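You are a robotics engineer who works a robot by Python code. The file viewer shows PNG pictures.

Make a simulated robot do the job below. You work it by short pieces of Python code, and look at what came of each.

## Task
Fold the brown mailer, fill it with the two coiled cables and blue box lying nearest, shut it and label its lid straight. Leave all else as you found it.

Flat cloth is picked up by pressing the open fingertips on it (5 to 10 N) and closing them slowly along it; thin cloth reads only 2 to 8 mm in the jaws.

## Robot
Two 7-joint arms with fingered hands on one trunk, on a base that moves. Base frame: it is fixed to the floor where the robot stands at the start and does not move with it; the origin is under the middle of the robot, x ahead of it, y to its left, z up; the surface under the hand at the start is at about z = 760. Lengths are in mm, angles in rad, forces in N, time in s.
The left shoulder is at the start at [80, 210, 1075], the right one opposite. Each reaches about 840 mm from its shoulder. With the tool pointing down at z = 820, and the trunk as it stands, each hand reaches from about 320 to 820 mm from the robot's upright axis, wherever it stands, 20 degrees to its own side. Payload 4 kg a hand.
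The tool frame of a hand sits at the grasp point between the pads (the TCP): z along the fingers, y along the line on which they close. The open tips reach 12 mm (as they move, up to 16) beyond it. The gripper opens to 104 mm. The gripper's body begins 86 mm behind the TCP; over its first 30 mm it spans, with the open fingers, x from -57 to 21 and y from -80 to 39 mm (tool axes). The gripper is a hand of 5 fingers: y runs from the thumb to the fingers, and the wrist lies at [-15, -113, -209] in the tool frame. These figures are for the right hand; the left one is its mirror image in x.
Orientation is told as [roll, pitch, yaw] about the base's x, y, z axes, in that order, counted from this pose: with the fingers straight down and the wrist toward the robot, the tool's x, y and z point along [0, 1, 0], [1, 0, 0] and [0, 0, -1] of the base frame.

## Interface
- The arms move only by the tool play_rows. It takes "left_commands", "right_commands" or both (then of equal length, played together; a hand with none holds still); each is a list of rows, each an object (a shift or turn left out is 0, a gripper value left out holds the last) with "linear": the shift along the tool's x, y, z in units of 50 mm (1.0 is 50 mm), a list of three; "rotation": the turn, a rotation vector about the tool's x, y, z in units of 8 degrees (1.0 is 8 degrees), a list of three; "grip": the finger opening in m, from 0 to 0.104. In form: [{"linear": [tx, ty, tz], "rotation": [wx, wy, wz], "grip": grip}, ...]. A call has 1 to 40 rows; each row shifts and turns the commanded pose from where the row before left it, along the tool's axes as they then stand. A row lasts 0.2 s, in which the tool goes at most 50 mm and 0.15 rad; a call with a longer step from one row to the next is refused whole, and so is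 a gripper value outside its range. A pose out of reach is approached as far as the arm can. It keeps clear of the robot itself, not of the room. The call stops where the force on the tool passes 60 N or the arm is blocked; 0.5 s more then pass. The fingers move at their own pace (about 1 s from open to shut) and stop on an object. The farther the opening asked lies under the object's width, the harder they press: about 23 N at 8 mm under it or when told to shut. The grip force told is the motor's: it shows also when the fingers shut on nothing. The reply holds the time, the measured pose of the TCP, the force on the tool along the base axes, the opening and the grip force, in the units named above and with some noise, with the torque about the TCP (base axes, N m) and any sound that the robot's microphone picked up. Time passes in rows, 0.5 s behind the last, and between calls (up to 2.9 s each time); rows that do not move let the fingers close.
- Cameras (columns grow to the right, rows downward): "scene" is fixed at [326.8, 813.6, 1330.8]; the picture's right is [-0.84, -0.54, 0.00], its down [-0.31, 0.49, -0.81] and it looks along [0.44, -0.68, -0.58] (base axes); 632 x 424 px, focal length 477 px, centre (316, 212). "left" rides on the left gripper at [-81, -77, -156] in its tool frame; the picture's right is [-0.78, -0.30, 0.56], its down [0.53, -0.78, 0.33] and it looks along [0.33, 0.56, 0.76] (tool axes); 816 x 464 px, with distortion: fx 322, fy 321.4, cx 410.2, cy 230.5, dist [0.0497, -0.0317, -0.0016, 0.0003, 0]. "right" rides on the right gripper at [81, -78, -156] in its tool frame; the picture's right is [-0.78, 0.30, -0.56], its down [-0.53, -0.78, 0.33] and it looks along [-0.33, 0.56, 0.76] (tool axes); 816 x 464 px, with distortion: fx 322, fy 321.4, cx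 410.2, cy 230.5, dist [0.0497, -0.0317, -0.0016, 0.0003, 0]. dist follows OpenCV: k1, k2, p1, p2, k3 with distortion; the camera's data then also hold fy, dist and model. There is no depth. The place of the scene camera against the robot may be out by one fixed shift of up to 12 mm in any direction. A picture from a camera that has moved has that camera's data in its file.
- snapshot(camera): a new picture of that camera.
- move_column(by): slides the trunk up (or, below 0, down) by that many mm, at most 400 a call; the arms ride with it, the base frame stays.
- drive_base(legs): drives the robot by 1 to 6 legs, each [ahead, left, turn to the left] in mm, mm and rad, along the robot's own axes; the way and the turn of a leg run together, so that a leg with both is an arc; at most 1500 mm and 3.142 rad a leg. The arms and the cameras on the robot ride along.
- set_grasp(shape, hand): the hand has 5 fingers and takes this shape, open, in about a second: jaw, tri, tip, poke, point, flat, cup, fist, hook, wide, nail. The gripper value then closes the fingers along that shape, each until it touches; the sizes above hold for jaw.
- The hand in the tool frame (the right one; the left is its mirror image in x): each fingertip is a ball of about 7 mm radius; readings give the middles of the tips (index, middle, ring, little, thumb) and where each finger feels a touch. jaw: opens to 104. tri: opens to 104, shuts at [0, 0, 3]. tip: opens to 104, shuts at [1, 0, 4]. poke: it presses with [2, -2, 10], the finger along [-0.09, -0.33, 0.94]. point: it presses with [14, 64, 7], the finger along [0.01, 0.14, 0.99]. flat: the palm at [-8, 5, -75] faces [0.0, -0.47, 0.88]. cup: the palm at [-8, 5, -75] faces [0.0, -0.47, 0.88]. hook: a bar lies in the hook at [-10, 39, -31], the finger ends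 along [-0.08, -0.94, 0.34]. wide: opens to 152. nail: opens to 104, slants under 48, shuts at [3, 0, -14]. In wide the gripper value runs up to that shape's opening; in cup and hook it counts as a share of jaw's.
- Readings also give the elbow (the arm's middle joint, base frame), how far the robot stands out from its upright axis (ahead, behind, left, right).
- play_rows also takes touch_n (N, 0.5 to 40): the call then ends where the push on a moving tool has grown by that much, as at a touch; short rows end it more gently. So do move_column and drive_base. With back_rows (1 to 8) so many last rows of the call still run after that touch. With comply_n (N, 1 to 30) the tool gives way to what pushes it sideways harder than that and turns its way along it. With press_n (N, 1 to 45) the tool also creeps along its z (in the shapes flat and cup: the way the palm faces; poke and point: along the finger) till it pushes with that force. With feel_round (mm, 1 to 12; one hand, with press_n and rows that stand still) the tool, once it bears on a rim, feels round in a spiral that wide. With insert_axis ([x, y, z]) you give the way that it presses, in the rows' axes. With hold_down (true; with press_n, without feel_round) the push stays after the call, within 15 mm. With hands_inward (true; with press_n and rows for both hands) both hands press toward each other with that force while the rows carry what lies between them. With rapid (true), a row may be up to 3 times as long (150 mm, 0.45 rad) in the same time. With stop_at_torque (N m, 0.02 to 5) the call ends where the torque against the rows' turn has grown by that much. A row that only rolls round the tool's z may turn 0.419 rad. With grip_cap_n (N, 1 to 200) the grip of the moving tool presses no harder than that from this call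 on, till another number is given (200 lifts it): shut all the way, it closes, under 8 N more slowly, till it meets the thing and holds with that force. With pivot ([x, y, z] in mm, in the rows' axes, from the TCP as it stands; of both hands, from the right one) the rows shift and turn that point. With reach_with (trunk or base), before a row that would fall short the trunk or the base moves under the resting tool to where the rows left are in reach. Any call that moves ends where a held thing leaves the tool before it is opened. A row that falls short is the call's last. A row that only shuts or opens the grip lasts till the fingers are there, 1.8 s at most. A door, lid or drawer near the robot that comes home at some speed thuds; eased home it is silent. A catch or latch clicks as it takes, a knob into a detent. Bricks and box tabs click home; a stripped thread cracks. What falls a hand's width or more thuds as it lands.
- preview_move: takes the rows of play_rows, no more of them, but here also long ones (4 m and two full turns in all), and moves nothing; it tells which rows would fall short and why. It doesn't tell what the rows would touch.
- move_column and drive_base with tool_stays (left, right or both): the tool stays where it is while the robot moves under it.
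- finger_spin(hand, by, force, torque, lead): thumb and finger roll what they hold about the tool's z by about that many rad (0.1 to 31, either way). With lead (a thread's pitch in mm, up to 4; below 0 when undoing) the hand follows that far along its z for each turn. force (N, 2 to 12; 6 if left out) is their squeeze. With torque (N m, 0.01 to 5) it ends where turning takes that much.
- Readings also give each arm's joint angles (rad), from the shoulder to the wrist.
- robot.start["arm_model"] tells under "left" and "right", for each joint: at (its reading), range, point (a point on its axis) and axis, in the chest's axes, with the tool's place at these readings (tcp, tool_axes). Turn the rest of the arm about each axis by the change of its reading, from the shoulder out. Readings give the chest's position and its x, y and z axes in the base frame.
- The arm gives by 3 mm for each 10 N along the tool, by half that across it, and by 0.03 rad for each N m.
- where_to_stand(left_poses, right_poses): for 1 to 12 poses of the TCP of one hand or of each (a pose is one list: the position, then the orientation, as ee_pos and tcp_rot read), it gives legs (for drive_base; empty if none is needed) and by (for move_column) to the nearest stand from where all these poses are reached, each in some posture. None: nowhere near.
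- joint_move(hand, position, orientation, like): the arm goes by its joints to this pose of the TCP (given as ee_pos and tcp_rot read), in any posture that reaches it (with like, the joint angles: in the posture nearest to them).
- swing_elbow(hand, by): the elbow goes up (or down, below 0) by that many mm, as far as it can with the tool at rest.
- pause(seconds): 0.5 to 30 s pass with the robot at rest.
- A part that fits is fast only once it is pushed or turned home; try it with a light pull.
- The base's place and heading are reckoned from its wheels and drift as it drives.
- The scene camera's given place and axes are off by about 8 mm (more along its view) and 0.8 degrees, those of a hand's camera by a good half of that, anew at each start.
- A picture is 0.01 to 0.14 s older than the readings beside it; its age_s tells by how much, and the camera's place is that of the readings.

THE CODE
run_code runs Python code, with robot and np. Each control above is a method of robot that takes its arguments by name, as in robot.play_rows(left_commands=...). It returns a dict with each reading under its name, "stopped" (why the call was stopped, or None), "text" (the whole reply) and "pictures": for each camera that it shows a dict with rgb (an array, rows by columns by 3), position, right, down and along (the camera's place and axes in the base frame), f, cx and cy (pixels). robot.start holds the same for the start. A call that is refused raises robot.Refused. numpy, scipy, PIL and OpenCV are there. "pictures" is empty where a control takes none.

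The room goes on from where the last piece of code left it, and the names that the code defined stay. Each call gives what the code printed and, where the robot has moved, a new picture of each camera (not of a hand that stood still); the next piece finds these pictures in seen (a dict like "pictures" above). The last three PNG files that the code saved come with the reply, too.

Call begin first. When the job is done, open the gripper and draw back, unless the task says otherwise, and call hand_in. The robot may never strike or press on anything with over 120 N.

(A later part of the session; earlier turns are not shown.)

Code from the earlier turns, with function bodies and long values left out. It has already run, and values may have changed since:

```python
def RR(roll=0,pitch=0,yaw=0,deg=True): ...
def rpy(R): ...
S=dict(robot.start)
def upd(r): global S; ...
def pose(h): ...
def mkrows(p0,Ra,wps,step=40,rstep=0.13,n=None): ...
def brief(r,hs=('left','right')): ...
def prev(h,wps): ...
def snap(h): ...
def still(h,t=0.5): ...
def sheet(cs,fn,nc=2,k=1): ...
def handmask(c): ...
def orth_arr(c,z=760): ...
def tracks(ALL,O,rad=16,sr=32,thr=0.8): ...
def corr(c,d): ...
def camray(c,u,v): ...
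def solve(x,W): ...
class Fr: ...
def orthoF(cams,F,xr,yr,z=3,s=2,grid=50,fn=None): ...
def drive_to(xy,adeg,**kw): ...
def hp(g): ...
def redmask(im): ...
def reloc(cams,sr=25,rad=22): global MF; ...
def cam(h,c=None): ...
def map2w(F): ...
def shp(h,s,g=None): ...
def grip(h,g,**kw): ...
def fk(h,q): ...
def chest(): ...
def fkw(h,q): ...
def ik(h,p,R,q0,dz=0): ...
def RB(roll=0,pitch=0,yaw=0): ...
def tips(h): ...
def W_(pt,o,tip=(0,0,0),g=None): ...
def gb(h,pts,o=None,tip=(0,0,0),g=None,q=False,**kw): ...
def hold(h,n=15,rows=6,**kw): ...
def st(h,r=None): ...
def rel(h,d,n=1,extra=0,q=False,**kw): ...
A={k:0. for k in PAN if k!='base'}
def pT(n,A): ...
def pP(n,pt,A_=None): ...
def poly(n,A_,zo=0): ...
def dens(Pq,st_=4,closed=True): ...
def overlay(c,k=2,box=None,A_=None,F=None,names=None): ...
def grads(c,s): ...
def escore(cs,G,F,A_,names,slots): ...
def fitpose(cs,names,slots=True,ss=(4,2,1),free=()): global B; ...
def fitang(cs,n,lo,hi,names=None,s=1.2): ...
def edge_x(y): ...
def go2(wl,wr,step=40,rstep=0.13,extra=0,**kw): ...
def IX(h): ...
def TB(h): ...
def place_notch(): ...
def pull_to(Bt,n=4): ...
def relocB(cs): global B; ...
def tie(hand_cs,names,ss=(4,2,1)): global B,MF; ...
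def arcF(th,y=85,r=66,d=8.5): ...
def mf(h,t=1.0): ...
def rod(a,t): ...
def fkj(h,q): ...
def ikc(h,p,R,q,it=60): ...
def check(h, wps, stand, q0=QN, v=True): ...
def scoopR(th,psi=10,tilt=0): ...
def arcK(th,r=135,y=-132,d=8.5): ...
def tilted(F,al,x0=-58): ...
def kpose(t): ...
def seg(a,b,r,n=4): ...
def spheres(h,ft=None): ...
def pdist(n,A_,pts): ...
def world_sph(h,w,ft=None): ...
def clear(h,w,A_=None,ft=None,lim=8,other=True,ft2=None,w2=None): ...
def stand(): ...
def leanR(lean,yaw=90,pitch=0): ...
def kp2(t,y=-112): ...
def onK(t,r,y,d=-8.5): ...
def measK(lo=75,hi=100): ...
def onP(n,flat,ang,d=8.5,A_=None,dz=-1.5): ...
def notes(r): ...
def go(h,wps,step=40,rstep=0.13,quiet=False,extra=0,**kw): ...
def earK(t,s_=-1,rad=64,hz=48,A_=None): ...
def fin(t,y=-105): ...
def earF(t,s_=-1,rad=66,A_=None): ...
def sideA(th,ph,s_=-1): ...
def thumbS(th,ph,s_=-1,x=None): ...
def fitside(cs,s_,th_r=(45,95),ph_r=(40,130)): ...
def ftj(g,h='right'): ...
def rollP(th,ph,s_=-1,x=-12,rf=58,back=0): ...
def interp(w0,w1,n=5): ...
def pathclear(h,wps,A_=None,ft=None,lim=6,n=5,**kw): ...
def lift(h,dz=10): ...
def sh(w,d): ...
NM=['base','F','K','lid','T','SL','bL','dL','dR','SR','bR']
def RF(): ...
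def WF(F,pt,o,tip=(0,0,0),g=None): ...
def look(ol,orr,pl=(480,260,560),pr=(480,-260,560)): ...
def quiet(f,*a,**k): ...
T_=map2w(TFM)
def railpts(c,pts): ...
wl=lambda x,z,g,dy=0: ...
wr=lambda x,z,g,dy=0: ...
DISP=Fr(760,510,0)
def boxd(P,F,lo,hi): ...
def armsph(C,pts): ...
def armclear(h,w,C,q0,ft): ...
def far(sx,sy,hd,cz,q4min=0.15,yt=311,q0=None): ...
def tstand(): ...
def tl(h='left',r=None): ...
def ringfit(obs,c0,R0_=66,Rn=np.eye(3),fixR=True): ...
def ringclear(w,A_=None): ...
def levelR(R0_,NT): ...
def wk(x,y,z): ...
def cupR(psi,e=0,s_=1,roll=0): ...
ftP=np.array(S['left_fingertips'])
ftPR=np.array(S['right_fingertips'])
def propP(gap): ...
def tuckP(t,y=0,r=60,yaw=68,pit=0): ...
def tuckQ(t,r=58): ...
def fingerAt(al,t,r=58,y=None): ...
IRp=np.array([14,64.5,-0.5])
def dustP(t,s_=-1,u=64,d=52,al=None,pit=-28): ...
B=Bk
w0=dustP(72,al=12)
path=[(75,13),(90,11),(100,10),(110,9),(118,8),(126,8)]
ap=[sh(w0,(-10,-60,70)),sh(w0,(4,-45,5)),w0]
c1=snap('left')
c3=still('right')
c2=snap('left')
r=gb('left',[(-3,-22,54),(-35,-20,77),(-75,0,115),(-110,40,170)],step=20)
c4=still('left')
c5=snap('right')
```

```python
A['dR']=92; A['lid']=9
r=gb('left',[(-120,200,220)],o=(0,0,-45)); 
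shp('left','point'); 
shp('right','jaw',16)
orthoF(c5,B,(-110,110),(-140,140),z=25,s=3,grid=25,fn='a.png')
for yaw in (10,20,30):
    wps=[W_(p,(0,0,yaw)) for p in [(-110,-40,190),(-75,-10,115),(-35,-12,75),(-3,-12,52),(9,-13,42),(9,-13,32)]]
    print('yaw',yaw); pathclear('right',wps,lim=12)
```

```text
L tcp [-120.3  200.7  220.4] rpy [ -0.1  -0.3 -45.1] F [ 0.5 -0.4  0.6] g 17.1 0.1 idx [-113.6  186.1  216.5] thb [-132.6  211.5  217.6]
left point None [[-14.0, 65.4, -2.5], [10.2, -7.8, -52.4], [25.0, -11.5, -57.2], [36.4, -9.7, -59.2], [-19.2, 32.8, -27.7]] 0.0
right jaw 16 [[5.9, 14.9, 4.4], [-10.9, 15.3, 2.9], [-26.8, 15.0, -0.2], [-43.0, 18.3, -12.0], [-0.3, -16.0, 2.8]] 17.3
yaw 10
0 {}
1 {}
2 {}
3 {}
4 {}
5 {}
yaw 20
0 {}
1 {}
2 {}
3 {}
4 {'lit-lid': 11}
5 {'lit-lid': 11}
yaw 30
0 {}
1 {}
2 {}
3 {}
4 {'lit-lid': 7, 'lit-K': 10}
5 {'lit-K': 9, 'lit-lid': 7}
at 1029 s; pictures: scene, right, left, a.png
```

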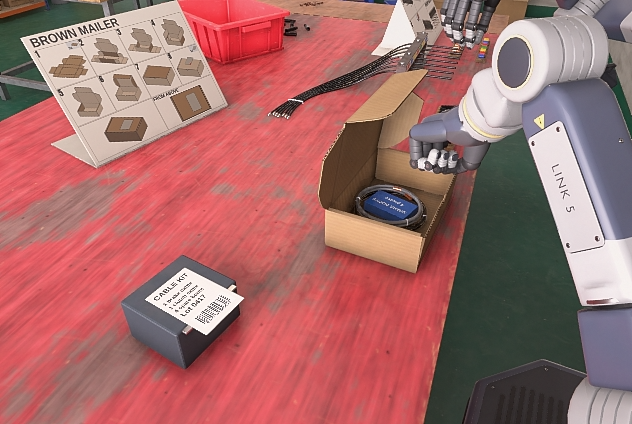

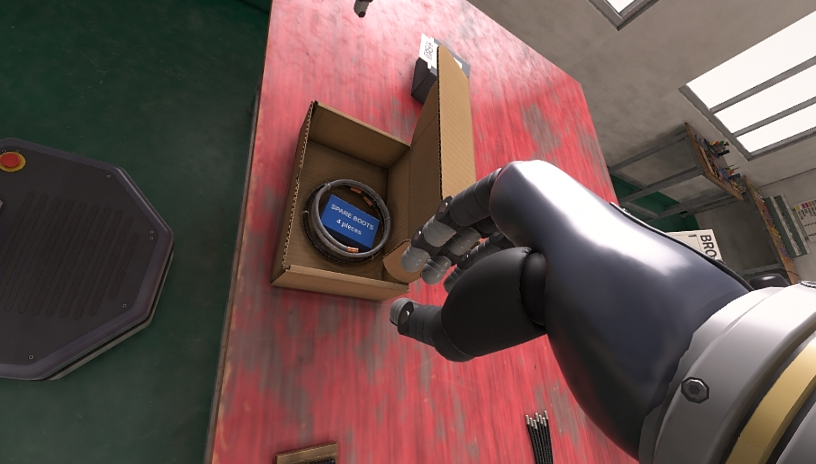

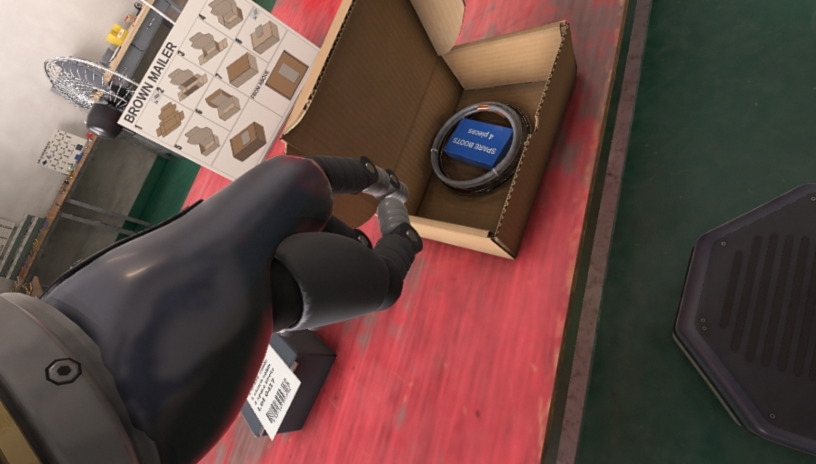

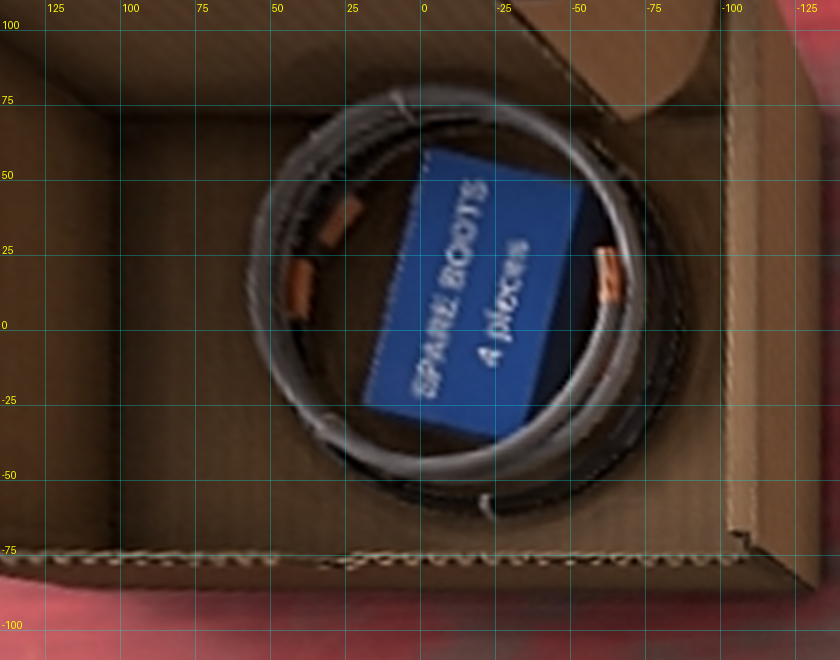

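```python
wps=[W_((-130,-90,260),(0,0,35))]+[W_(p,(0,0,12)) for p in [(-110,-30,170),(-75,-10,115),(-35,-12,75),(-3,-13,52),(9,-14,42)]]
pathclear('right',wps,lim=12); prev('right',wps)
r=go('right',wps[:2]); r=go('right',wps[2:],step=20); st('right',r)
r=rel('right',(0,0,-16),n=8,touch_n=3)
r=hold('right',18)
c=snap('right'); c2=snap('left')
fitpose([c2],NM,slots=False,free=('lid','T','dR'))
overlay(c2,1.6,names=NM).save('a.png')
```

```text
0 {}
1 {}
2 {}
3 {}
4 {}
5 {}
every row is in reach
right fingertips at the last pose, as now bent (base frame): [[617.0, 103.0, 802.0], [622.0, 86.0, 802.0], [627.0, 71.0, 805.0], [635.0, 57.0, 817.0], [590.0, 87.0, 802.0]]
R tcp [  9.7 -12.7  43.7] rpy [ 0.1  0.1 11.9] F [-0.3 -1.   0.3] g 17.3 0.1 idx [23.1 -3.9 39.3] thb [ -5.9 -16.3  40.9]
R tcp [ 10.4 -13.   31.6] rpy [ 0.1  0.1 11.8] F [ 0.2 -0.5  1. ] g 17.3 0.1 idx [23.8 -4.2 27.2] thb [ -5.2 -16.6  28.8]
  STOPPED: stopped in row 7 (right hand): the force on the tool changed by as much as was asked; the 
R tcp [  9.3 -11.4  31.4] rpy [ 0.3  0.2 11.9] F [-1.1 -0.4 18.7] g 17.1 0.1 idx [21.8 -2.3 28.5] thb [ -5.7 -14.6  28.6]
  > right_mean force: [-2.75, -1.52, 16.21]
  > right_still pressing with: 18
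  > right_touch: [[10.4, 15.4, 11.2], -, -, -, [2.8, -19.1, 12.2]]
shift [-3.9 -3.8] turn -2.04 Fr(591.1,100.7,4.05,763.0) {'lid': np.float64(5.8), 'T': np.float64(69.2), 'dR': np.float64(137.9)}
at 1038 s; pictures: scene, right, a.png
```

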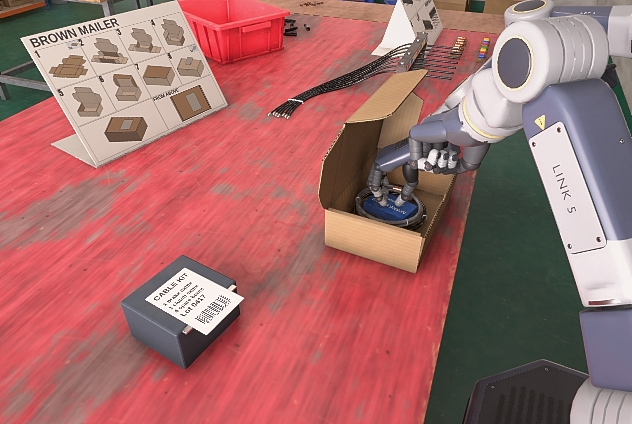

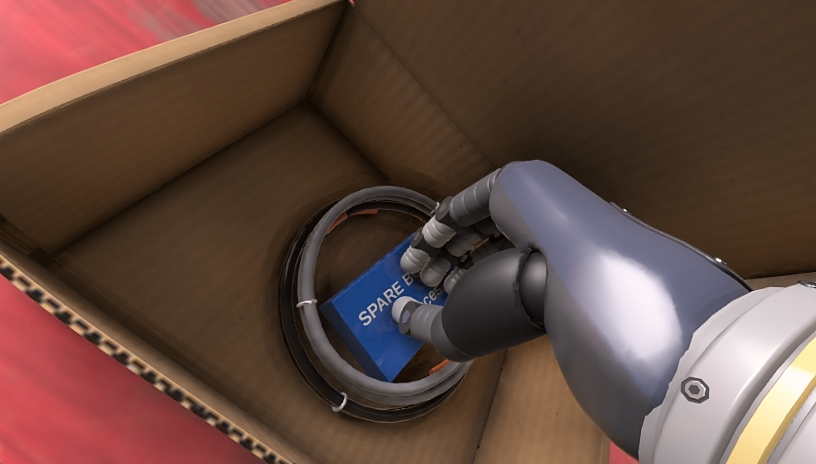

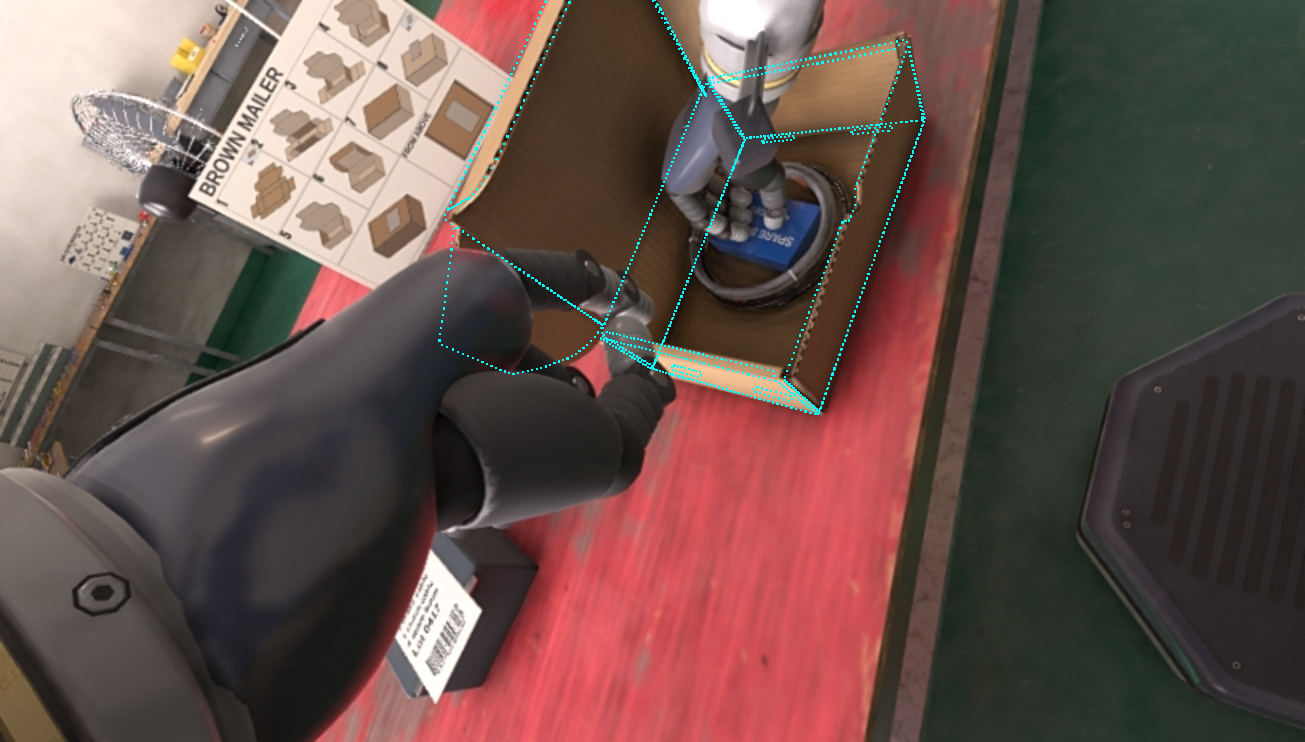

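```python
B=Fr(593.2,103.2,5.3,763.0); A.update(dR=92,lid=8,T=66)
print(stand(), S['chest'] if 'chest' in S else [k for k in S if 'chest' in k])
pathL=[(0,9),(12,12),(25,14),(38,15),(50,15),(62,15),(75,13),(90,11),(100,10),(110,9),(118,8),(125,8)]
w0=dustP(-12,+1,al=8)
apL=[sh(w0,(-110,60,90)),sh(w0,(4,50,50)),sh(w0,(4,45,8)),w0]
pathclear('left',apL,ft=ftP,lim=15)
Dp=map2w(DISP)
for w in apL+[dustP(t,1,al=al) for t,al in pathL]:
    nm,Ph,rh=world_sph('left',w,ftP); dd=boxd(B.w(Ph),Dp,(-98,-62,0),(72,62,82))-rh
    print(B.l(w[0]).round(),'disp',round(dd.min()),nm[dd.argmin()])
for t,al in pathL:
    w=dustP(t,1,al=al); print(t,clear('left',w,{'dL':t,'lid':al},ftP,lim=8), clear('right',pose('right'),{'dL':t,'lid':al+4},None,lim=8,other=False))
prev('left',apL+[dustP(t,1,al=al) for t,al in pathL])
```

```text
(np.float64(-488.0960999869034), np.float64(-14.174878397178857), np.float64(0.6014652898474795), 1112.1) ['chest position', 'chest axes']
0 {}
1 {}
2 {}
3 {'idxT-dL': 9, 'idx-dL': 11}
[ -4. 284. 204.] disp 171 lit
[110. 274. 164.] disp 107 thb
[110. 269. 122.] disp 68 thb
[106. 224. 114.] disp 80 thb
[ 94. 227. 113.] disp 79 thb
[ 79. 228. 110.] disp 80 thb
[ 65. 226. 107.] disp 85 thb
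[ 52. 221. 104.] disp 93 thb
[ 43. 215. 102.] disp 95 wrist
[ 34. 207. 100.] disp 99 wrist
[ 27. 197. 100.] disp 106 wrist
[ 22. 184. 102.] disp 115 wrist
[ 20. 175. 103.] disp 121 wrist
[ 20. 166. 104.] disp 127 wrist
[ 22. 159. 105.] disp 132 wrist
[ 23. 152. 106.] disp 135 wrist
0 {'idx-dL': 0, 'idxT-dL': -1} {}
12 {'idx-dL': 2, 'idxT-dL': -1} {}
25 {'idx-dL': 3, 'idxT-dL': -1} {'wrist-T': 7}
38 {'idx-dL': 3, 'idxT-dL': 0} {'wrist-T': 4}
50 {'idx-dL': 4, 'idxT-dL': 0} {'wrist-T': 4}
62 {'idx-dL': 4, 'idxT-dL': 1} {'wrist-T': 4}
75 {'idx-dL': 4, 'idxT-dL': 1} {}
90 {'idx-dL': 4, 'idxT-dL': 1} {}
100 {'idx-dL': 4, 'idxT-dL': 2} {}
110 {'idx-dL': 4, 'idxT-dL': 2} {}
118 {'idx-dL': 4, 'idxT-dL': 2} {}
125 {'idx-dL': 3, 'idxT-dL': 2} {}
every row is in reach
left fingertips at the last pose, as now bent (base frame): [[613.0, 201.0, 899.0], [595.0, 291.0, 917.0], [606.0, 302.0, 921.0], [616.0, 309.0, 924.0], [593.0, 236.0, 908.0]]
at 1038 s; pictures: scene
```

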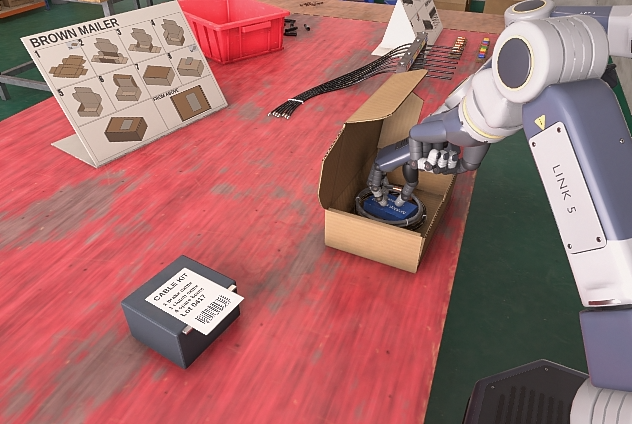

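```python
r=go('left',apL[:2],step=35); st('left',r); print(T_.l(S['left_elbow']).round(), np.round(S['left_joint angles'],2))
r=go('left',apL[2:],step=20); st('left',r); print(T_.l(S['left_elbow']).round(), np.round(S['left_joint angles'],2))
c=still('left'); overlay(c,1.6,names=NM).save('a.png')
```

```text
L tcp [107.9 274.2 166.5] rpy [  0.1 -28.2 -86. ] F [0.8 0.8 1.1] g 96.3 0.0 idx [ 97.8 217.7 196.2] thb [ 91.2 258.  206. ]
[  1. 463. 288.] [ 0.56  1.4  -0.82  0.22  1.92 -1.87 -1.74]
L tcp [106.  225.6 113.2] rpy [ -0.2 -27.6 -85.9] F [ 0.2 -0.7 -0.3] g 96.3 0.1 idx [ 96.1 168.8 142.4] thb [ 89.5 208.9 152.6]
[-15. 462. 236.] [ 0.59  1.23 -0.86  0.48  1.92 -1.72 -1.66]
at 1043 s; pictures: scene, left, a.png
```

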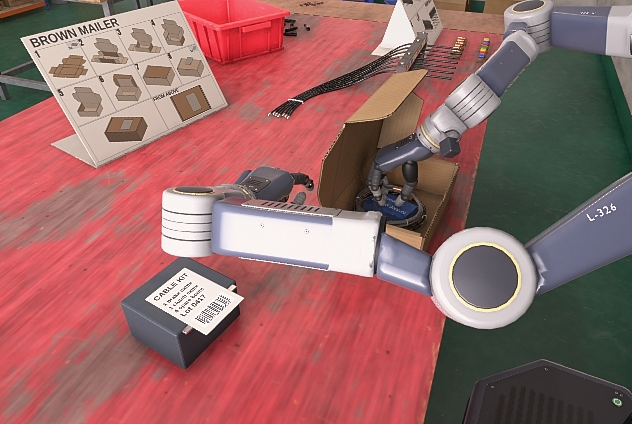

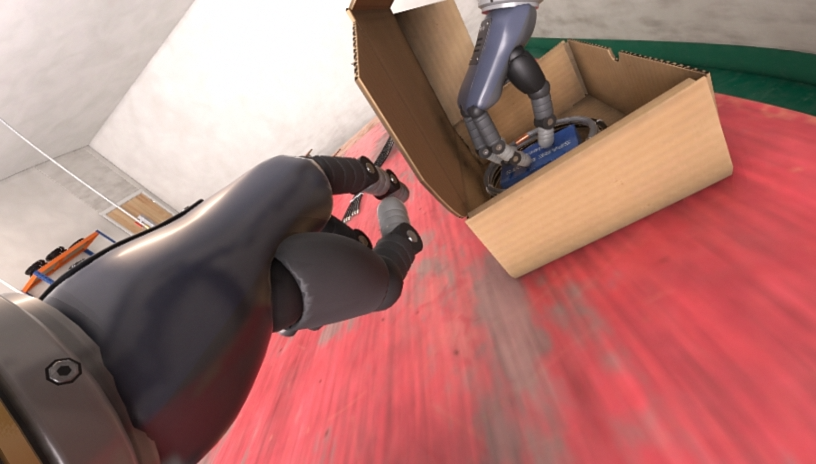

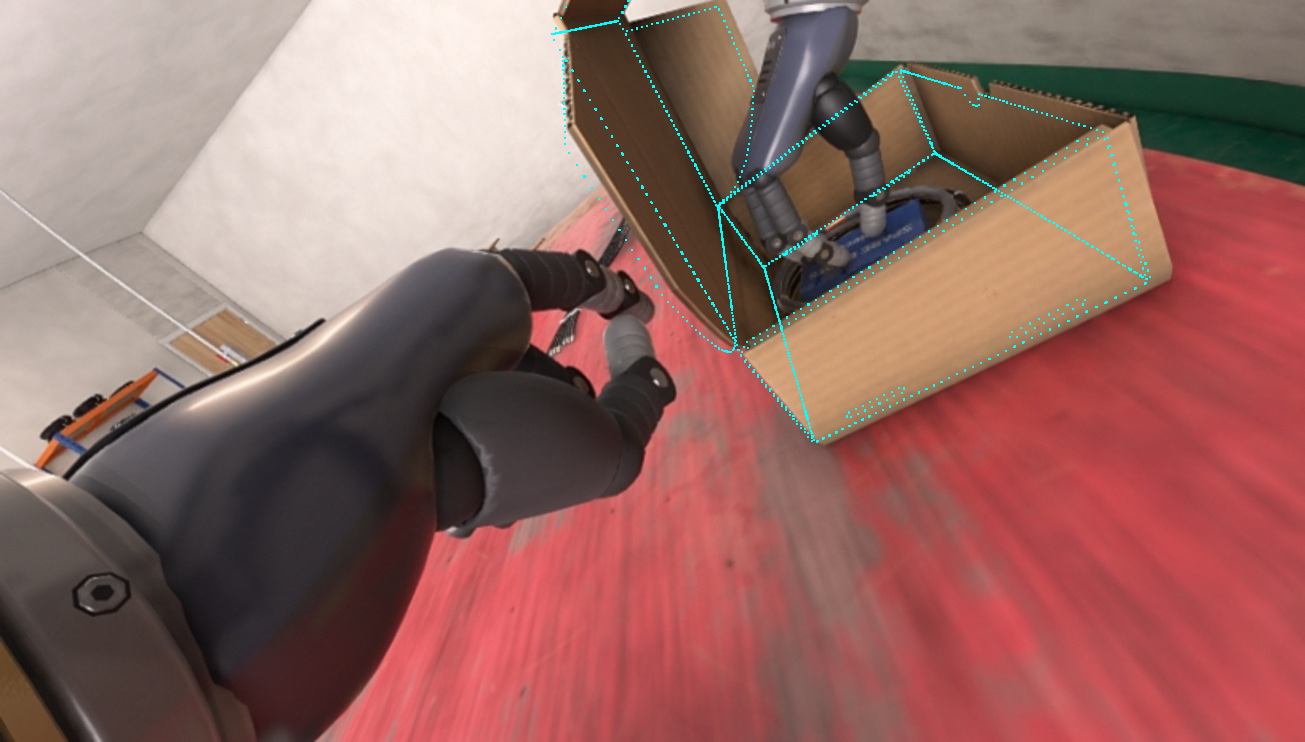

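```python
for t,al in pathL[:5]:
    r=go('left',[dustP(t,1,al=al)],step=5,quiet=True); print(t,end=' '); st('left',r)
    if r['stopped'] or np.linalg.norm(S['left_force'])>12: break
st('right')
c=still('left'); c2=snap('right'); overlay(c,1.6,A_={**A,'dL':50,'lid':15},names=NM).save('a.png')
```

```text
0 L tcp [ 95.1 224.5 111.9] rpy [  0.7 -28.1 -86.1] F [-0.4 -0.7 -0.5] g 96.3 0.1 idx [ 84.9 167.9 141.4] thb [ 78.1 208.1 151.2]
12 L tcp [ 78.7 228.3 111.2] rpy [ -0.4 -27.8 -84.9] F [0.1 0.8 1. ] g 0.1 0.0 idx [ 69.8 171.5 140.7] thb [ 62.5 211.6 150.7]
  > left_touch: [[-19.4, 62.8, 0.8], -, -, -, -]
25 L tcp [ 66.4 224.8 107.3] rpy [ -0.3 -28.1 -84.3] F [ 1.4 -0.  -0.1] g 95.8 0.0 idx [ 58.7 169.1 138. ] thb [ 50.3 208.1 146.8]
  > left_touch: [[-18.0, 66.3, 3.8], -, -, -, -]
38 L tcp [ 51.1 222.8 103.3] rpy [ -0.2 -28.1 -83.2] F [ 2.9  0.8 -0.5] g 95.8 0.0 idx [ 44.6 167.  134. ] thb [ 35.3 205.8 142.8]
  > left_touch: [[-19.0, 67.7, 4.7], -, -, -, -]
50 L tcp [ 43.8 217.1 100.3] rpy [  0.1 -28.1 -82.8] F [ 4.2  2.9 -0.4] g 95.8 0.1 idx [ 37.7 161.2 130.9] thb [ 28.  199.9 139.7]
  > left_touch: [[-18.0, 67.1, 5.5], -, -, -, -]
R tcp [ 13.1 -10.   32.1] rpy [ 0.2 -0.2 12.5] F [ 0.  -0.6 18.3] g 15.3 0.1 idx [25.8 -0.8 28.1] thb [ -3.9 -13.   29.1]
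at 1049 s; pictures: scene, left, a.png
```

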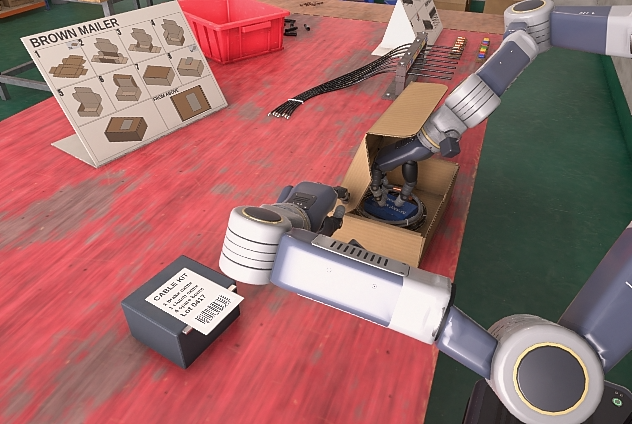

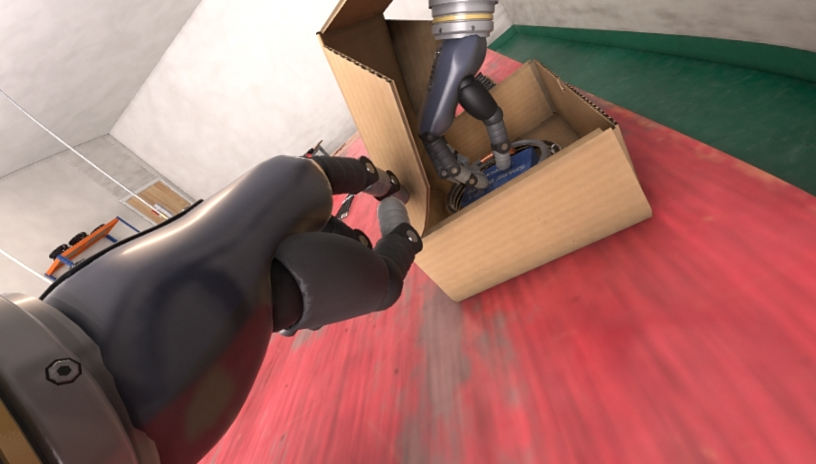

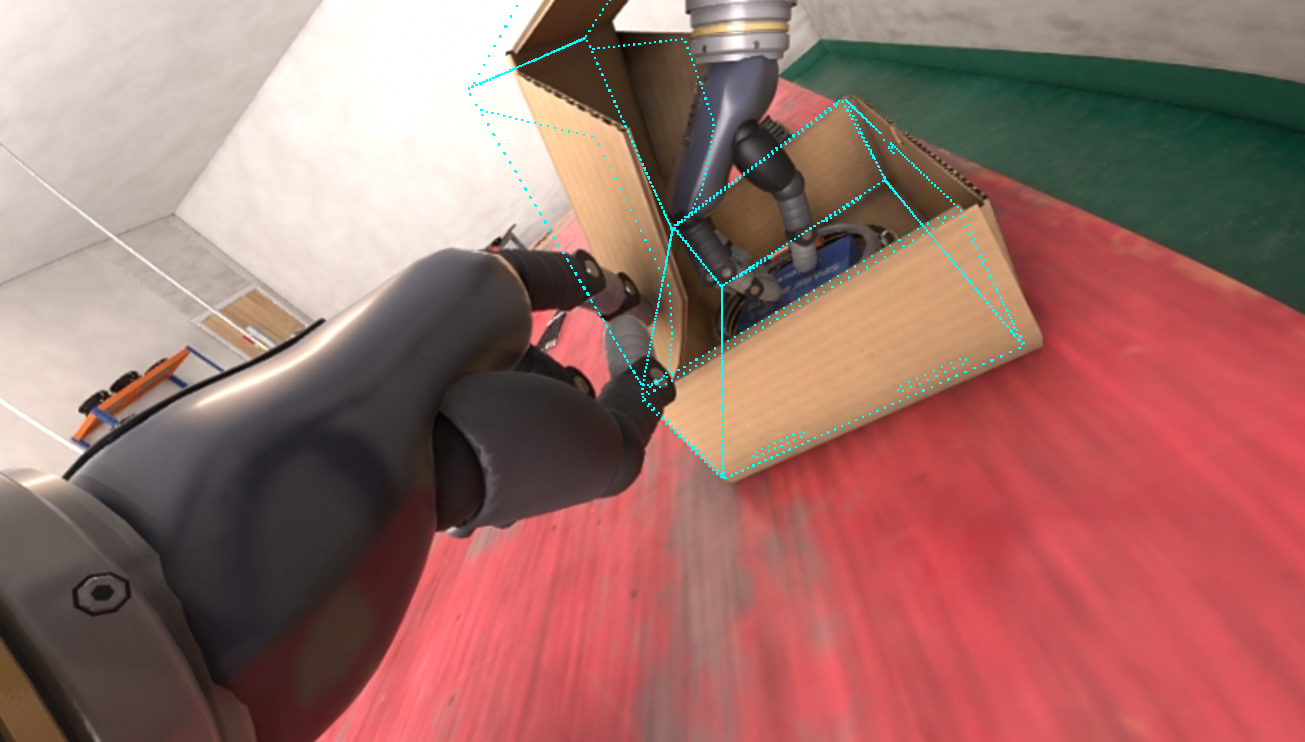

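```python
for t,al in pathL[5:9]:
    r=go('left',[dustP(t,1,al=al)],step=5,quiet=True); print(t,end=' '); st('left',r)
    if r['stopped'] or np.linalg.norm(S['left_force'])>10: break
st('right')
c=still('left'); c2=snap('right'); overlay(c,1.6,A_={**A,'dL':t,'lid':al},names=NM).save('a.png');overlay(c2,1.6,A_={**A,'dL':t,'lid':al},names=NM).save('b.png')
```

```text
62 L tcp [ 34.  207.4 100.9] rpy [  0.3 -27.8 -81.1] F [ 3.8  2.6 -0.4] g 0.3 0.0 idx [ 27.4 148.9 130.8] thb [ 18.6 189.5 140.2]
  > left_touch: [[-18.9, 70.2, 5.0], -, -, -, -]
75 L tcp [ 25.9 196.2 100.1] rpy [  0.1 -28.2 -80. ] F [0.1 2.3 0.2] g 0.3 0.0 idx [ 21.4 138.8 129.2] thb [ 11.  178.3 139.6]
  > left_touch: [[-18.4, 68.5, 4.6], -, -, -, -]
90 L tcp [ 22.6 184.3 102.1] rpy [ -0.  -28.  -75.8] F [0.2 2.4 2.5] g 96.0 0.0 idx [ 22.3 128.7 130.1] thb [  9.1 165.2 141.5]
  > left_touch: [[-18.1, 65.8, 6.0], -, -, -, -]
100 L tcp [ 21.2 174.7 102.9] rpy [  0.2 -27.7 -74.1] F [0.9 2.8 0.6] g 96.0 0.0 idx [ 23.8 118.2 132. ] thb [  8.3 155.  142.2]
  > left_touch: [[-9.8, 68.6, 6.1], -, -, -, -]
R tcp [ 11.5 -10.6  32.1] rpy [ 0.2  0.1 12.7] F [ 0.1 -0.7 17. ] g 15.4 0.1 idx [24.1 -1.  28.2] thb [ -3.8 -13.9  29.5]
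at 1054 s; pictures: scene, right, left, a.png, b.png
```

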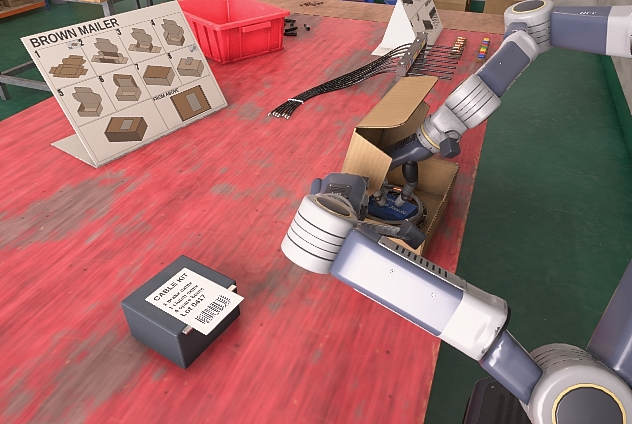

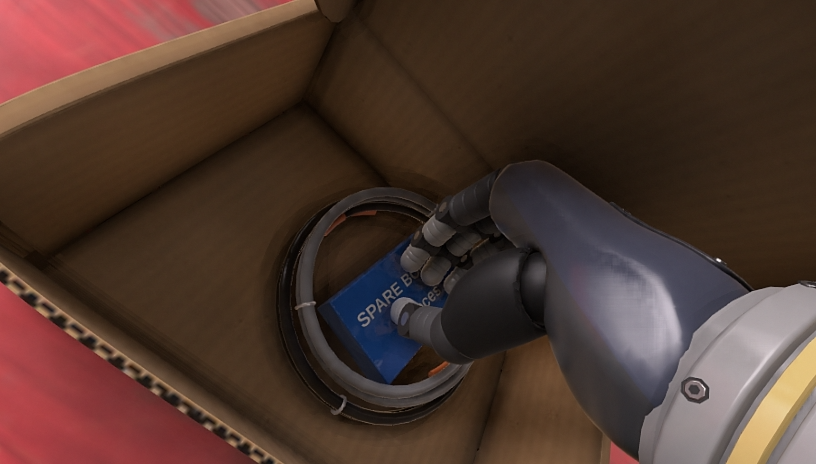

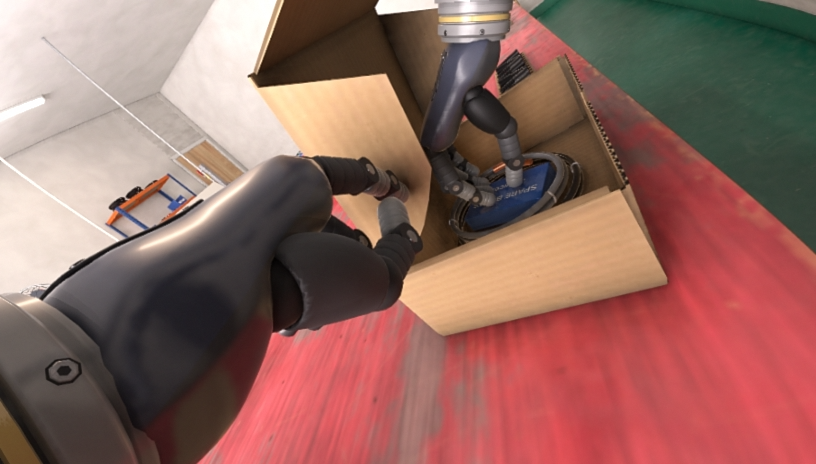

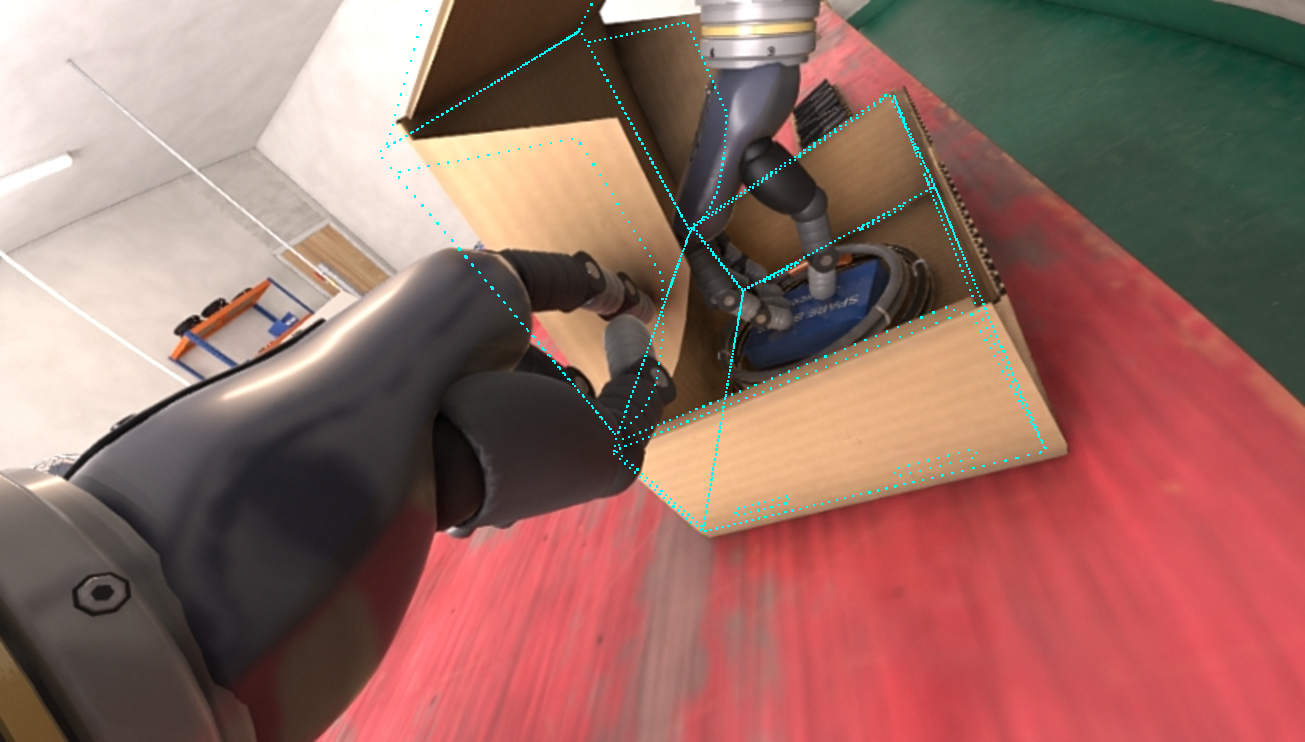

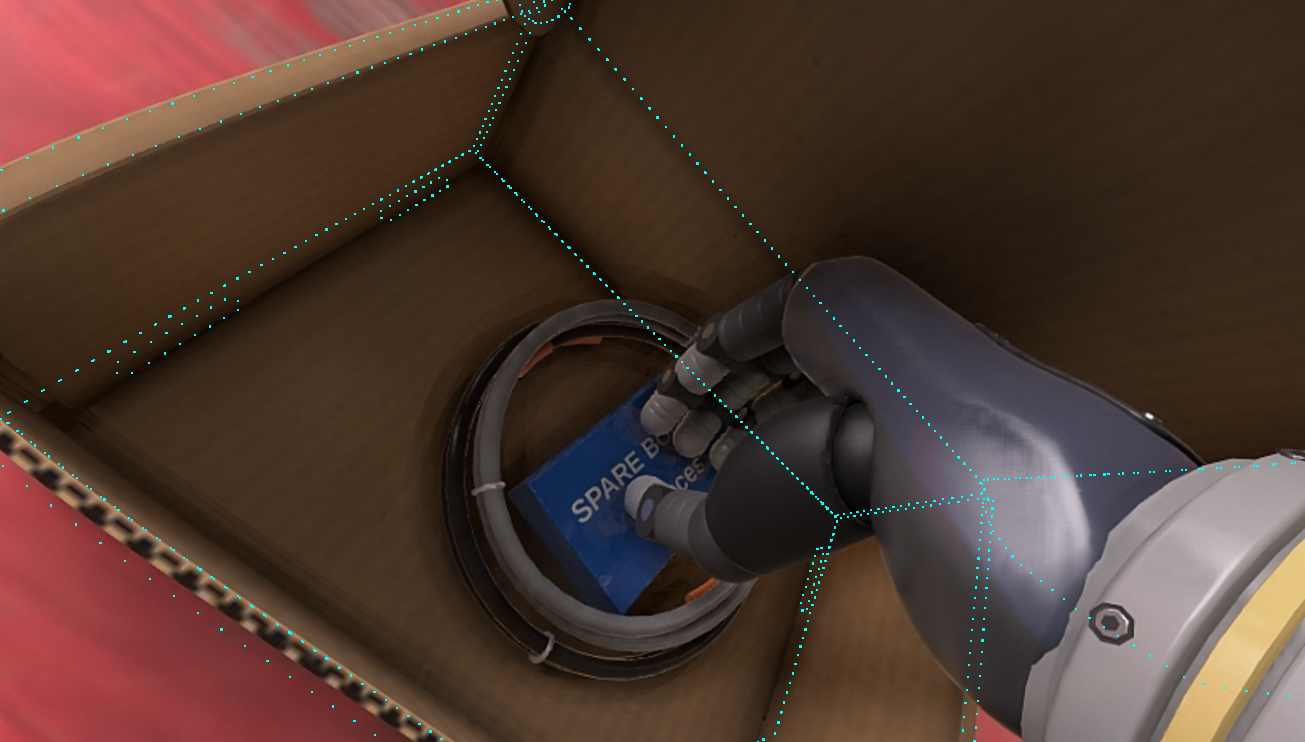

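```python
for t,al in [(110,10),(118,10),(126,10)]:
    r=go('left',[dustP(t,1,al=al)],step=5,quiet=True); print(t,end=' '); st('left',r)
    if r['stopped'] or np.linalg.norm(S['left_force'])>10: break
print(mf('left',1.5)); c1=snap('left')
wq=dustP(72,1,al=12)
r=go('left',[dustP(t,1,al=al) for t,al in [(110,10),(90,11)]]+[wq,sh(wq,(4,45,5))],step=10); st('left',r)
r=go('left',[sh(wq,(-10,70,70)),W_((-60,190,300),(0,0,-70))],step=35); st('left',r)
c=still('left'); fitang([c],'lid',0,30,['lid','T']); fitang([c],'dL',70,105)
overlay(c,1.6,names=NM).save('a.png');overlay(c1,1.6,A_={**A,'dL':126,'lid':13},names=NM).save('b.png')
```

```text
110 L tcp [ 17.9 165.4 103.7] rpy [ -0.2 -28.3 -71.9] F [0.1 2.2 0.8] g 0.1 0.1 idx [ 22.2 108.4 133.3] thb [  5.7 145.7 143.3]
  > left_touch: [[-10.9, 70.0, 4.7], -, -, -, -]
118 L tcp [ 19.  159.  102.9] rpy [  0.1 -28.2 -70.8] F [-1.4  1.6  0.1] g 96.0 0.0 idx [ 24.4 102.1 132.3] thb [  7.1 138.9 142.4]
  > left_touch: [[-10.1, 70.3, 5.1], -, -, -, -]
126 L tcp [ 22.1 151.7 102.8] rpy [ -0.1 -28.  -68.7] F [-0.7  1.7  1.5] g 96.0 0.0 idx [ 30.3  95.7 132. ] thb [ 11.  131.1 142.3]
  > left_touch: [[-10.6, 67.4, 5.5], -, -, -, -]
[-1.06  2.25  0.38]
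L tcp [ 33.3 244.7 108.9] rpy [  0.1 -27.5 -79.7] F [-0.1  0.1  1. ] g 96.2 0.0 idx [ 29.  187.4 137. ] thb [ 18.6 226.2 148.2]
L tcp [-59.6 188.2 298.7] rpy [ -0.1  -0.2 -69.7] F [-0.6  0.1  0.3] g 96.2 0.0 idx [-51.6 124.7 298.2] thb [-65.2 152.2 326.5]
lid 9.5 score 92.0 med 44.9
dL 71.0 score 20.7 med 16.8
at 1065 s; pictures: scene, left, a.png, b.png
```

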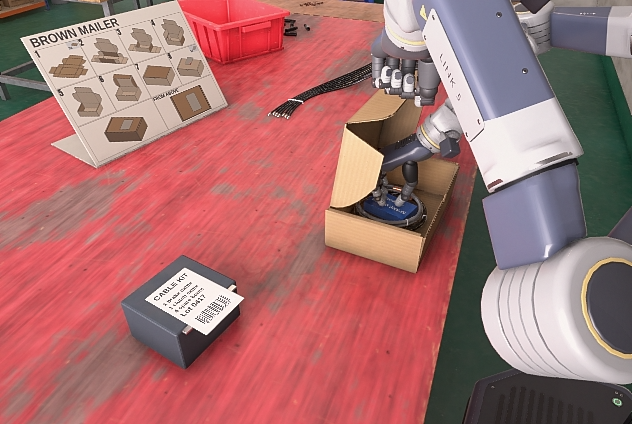

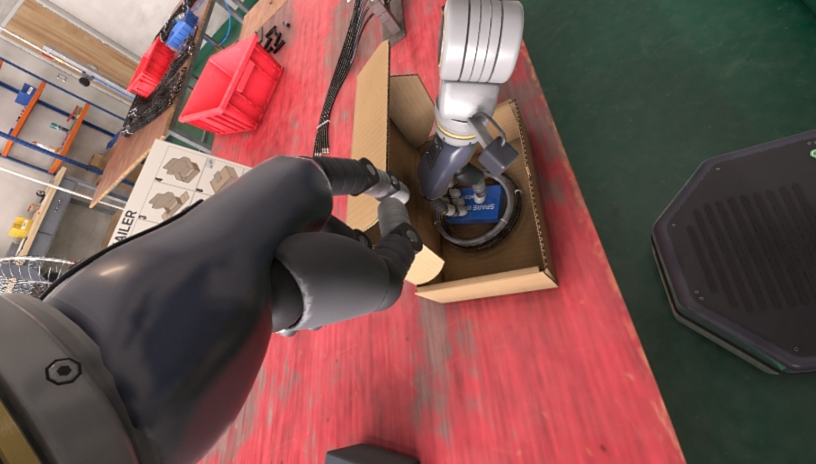

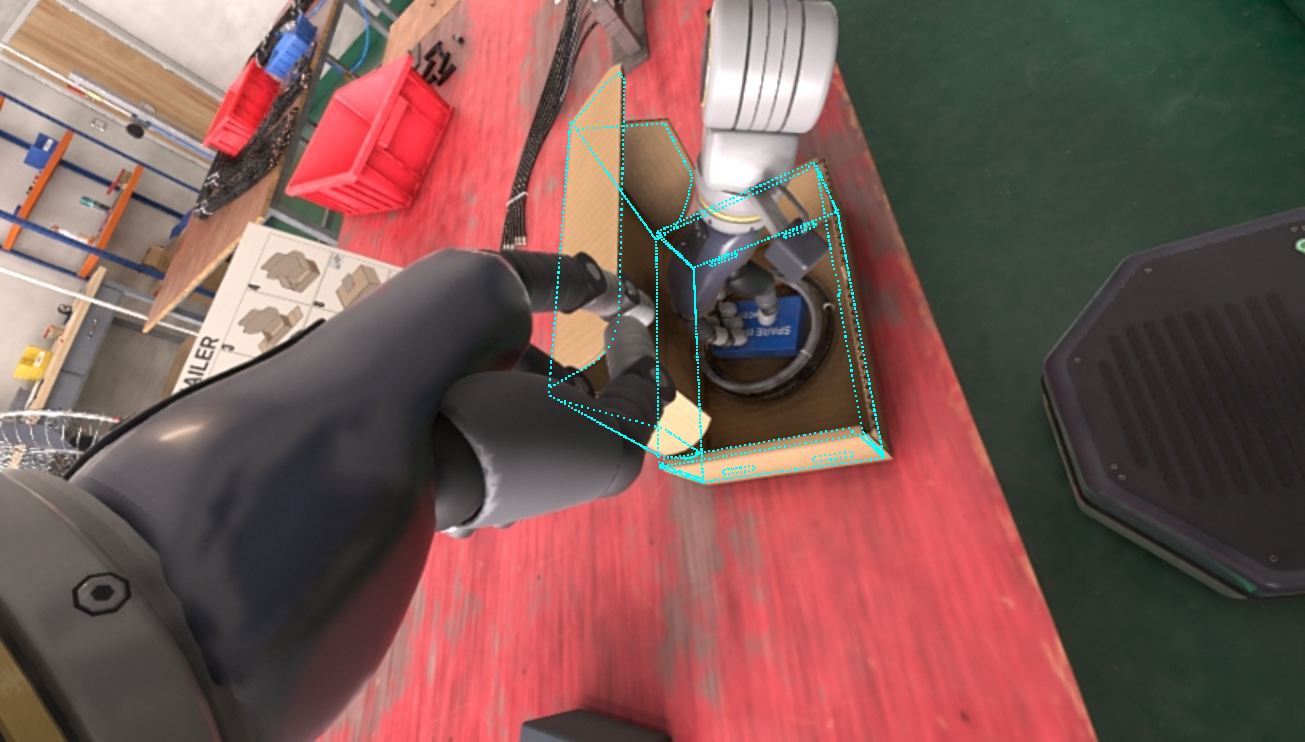

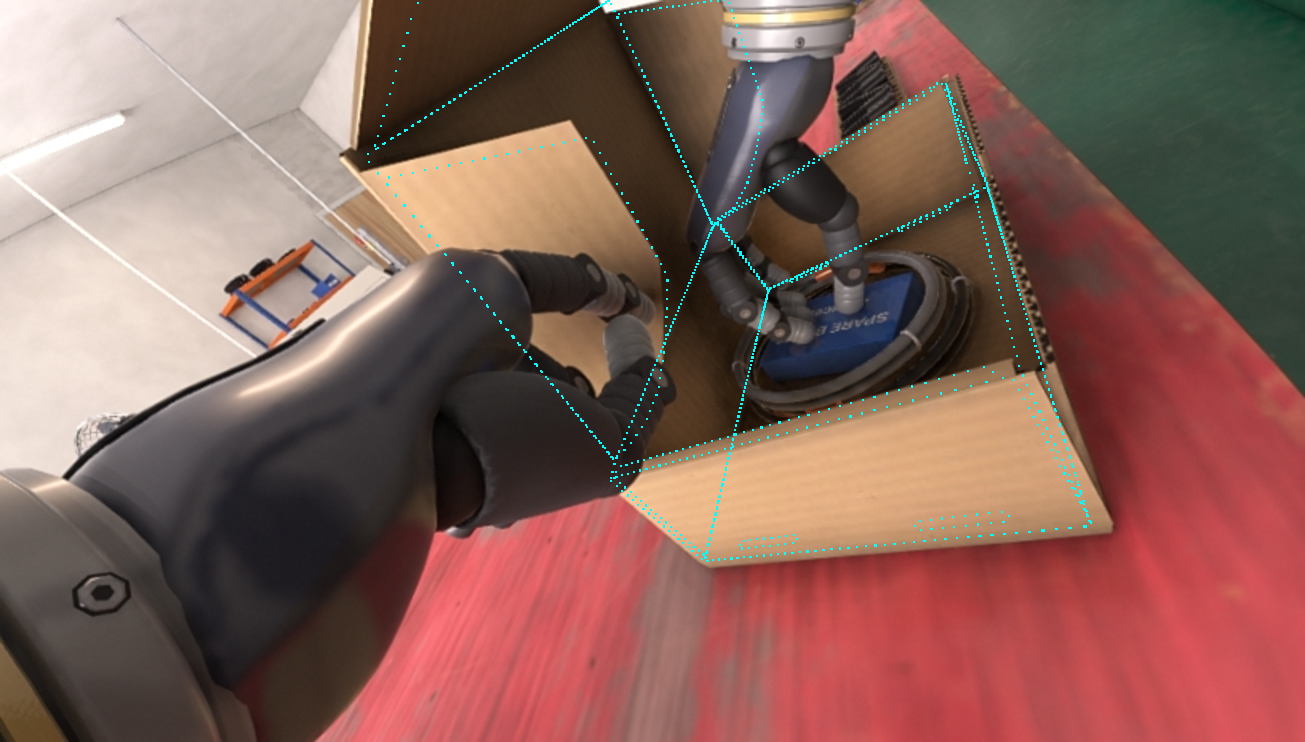

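```python
A['dL']=90
r=lift('right',10); st('right',r)
r=gb('right',[(-3,-13,54),(-35,-12,77),(-75,-10,115),(-120,-40,170)],step=20)
r=go2([W_((-150,110,230),(0,0,-25))],[W_((-150,-110,230),(0,0,25))])
cl=still('left'); cr=snap('right')
fitpose([cl,cr],NM,slots=False,free=('lid','T','dR','dL','F'))
overlay(cl,1.6,names=NM).save('a.png'); overlay(cr,1.6,names=NM).save('b.png')
```

```text
R tcp [ 11.7 -11.   33. ] rpy [ 0.3 -0.1 12.6] F [-0.   0.7  0.7] g 14.0 0.1 idx [25.5 -1.7 29.3] thb [ -3.9 -15.1  29.1]
R tcp [-121.2  -40.9  169.8] rpy [ 0.3 -0.2 12.6] F [-0.6  0.4 -0.1] g 14.0 0.0 idx [-107.4  -31.5  166.2] thb [-136.9  -45.   165.8]
L tcp [-152.7  112.1  229.1] rpy [  0.5   0.1 -25.2] F [ 0.3 -0.4 -0.1] g 96.2 0.2 idx [-102.5   72.5  228.2] thb [-131.5   82.2  256.6]
R tcp [-149.5 -111.4  229.6] rpy [-0.2  0.2 25. ] F [-0.6 -1.1 -0.7] g 14.0 0.0 idx [-138.1  -99.3  225.8] thb [-164.  -118.8  225.8]
shift [-9.6 -1.1] turn 0.55 Fr(583.8,101.3,5.85,763.0) {'lid': np.float64(5.0), 'T': np.float64(63.3), 'dR': np.float64(112.9), 'dL': np.float64(90.8), 'F': np.float64(96.4)}
at 1071 s; pictures: scene, right, left, a.png, b.png
```

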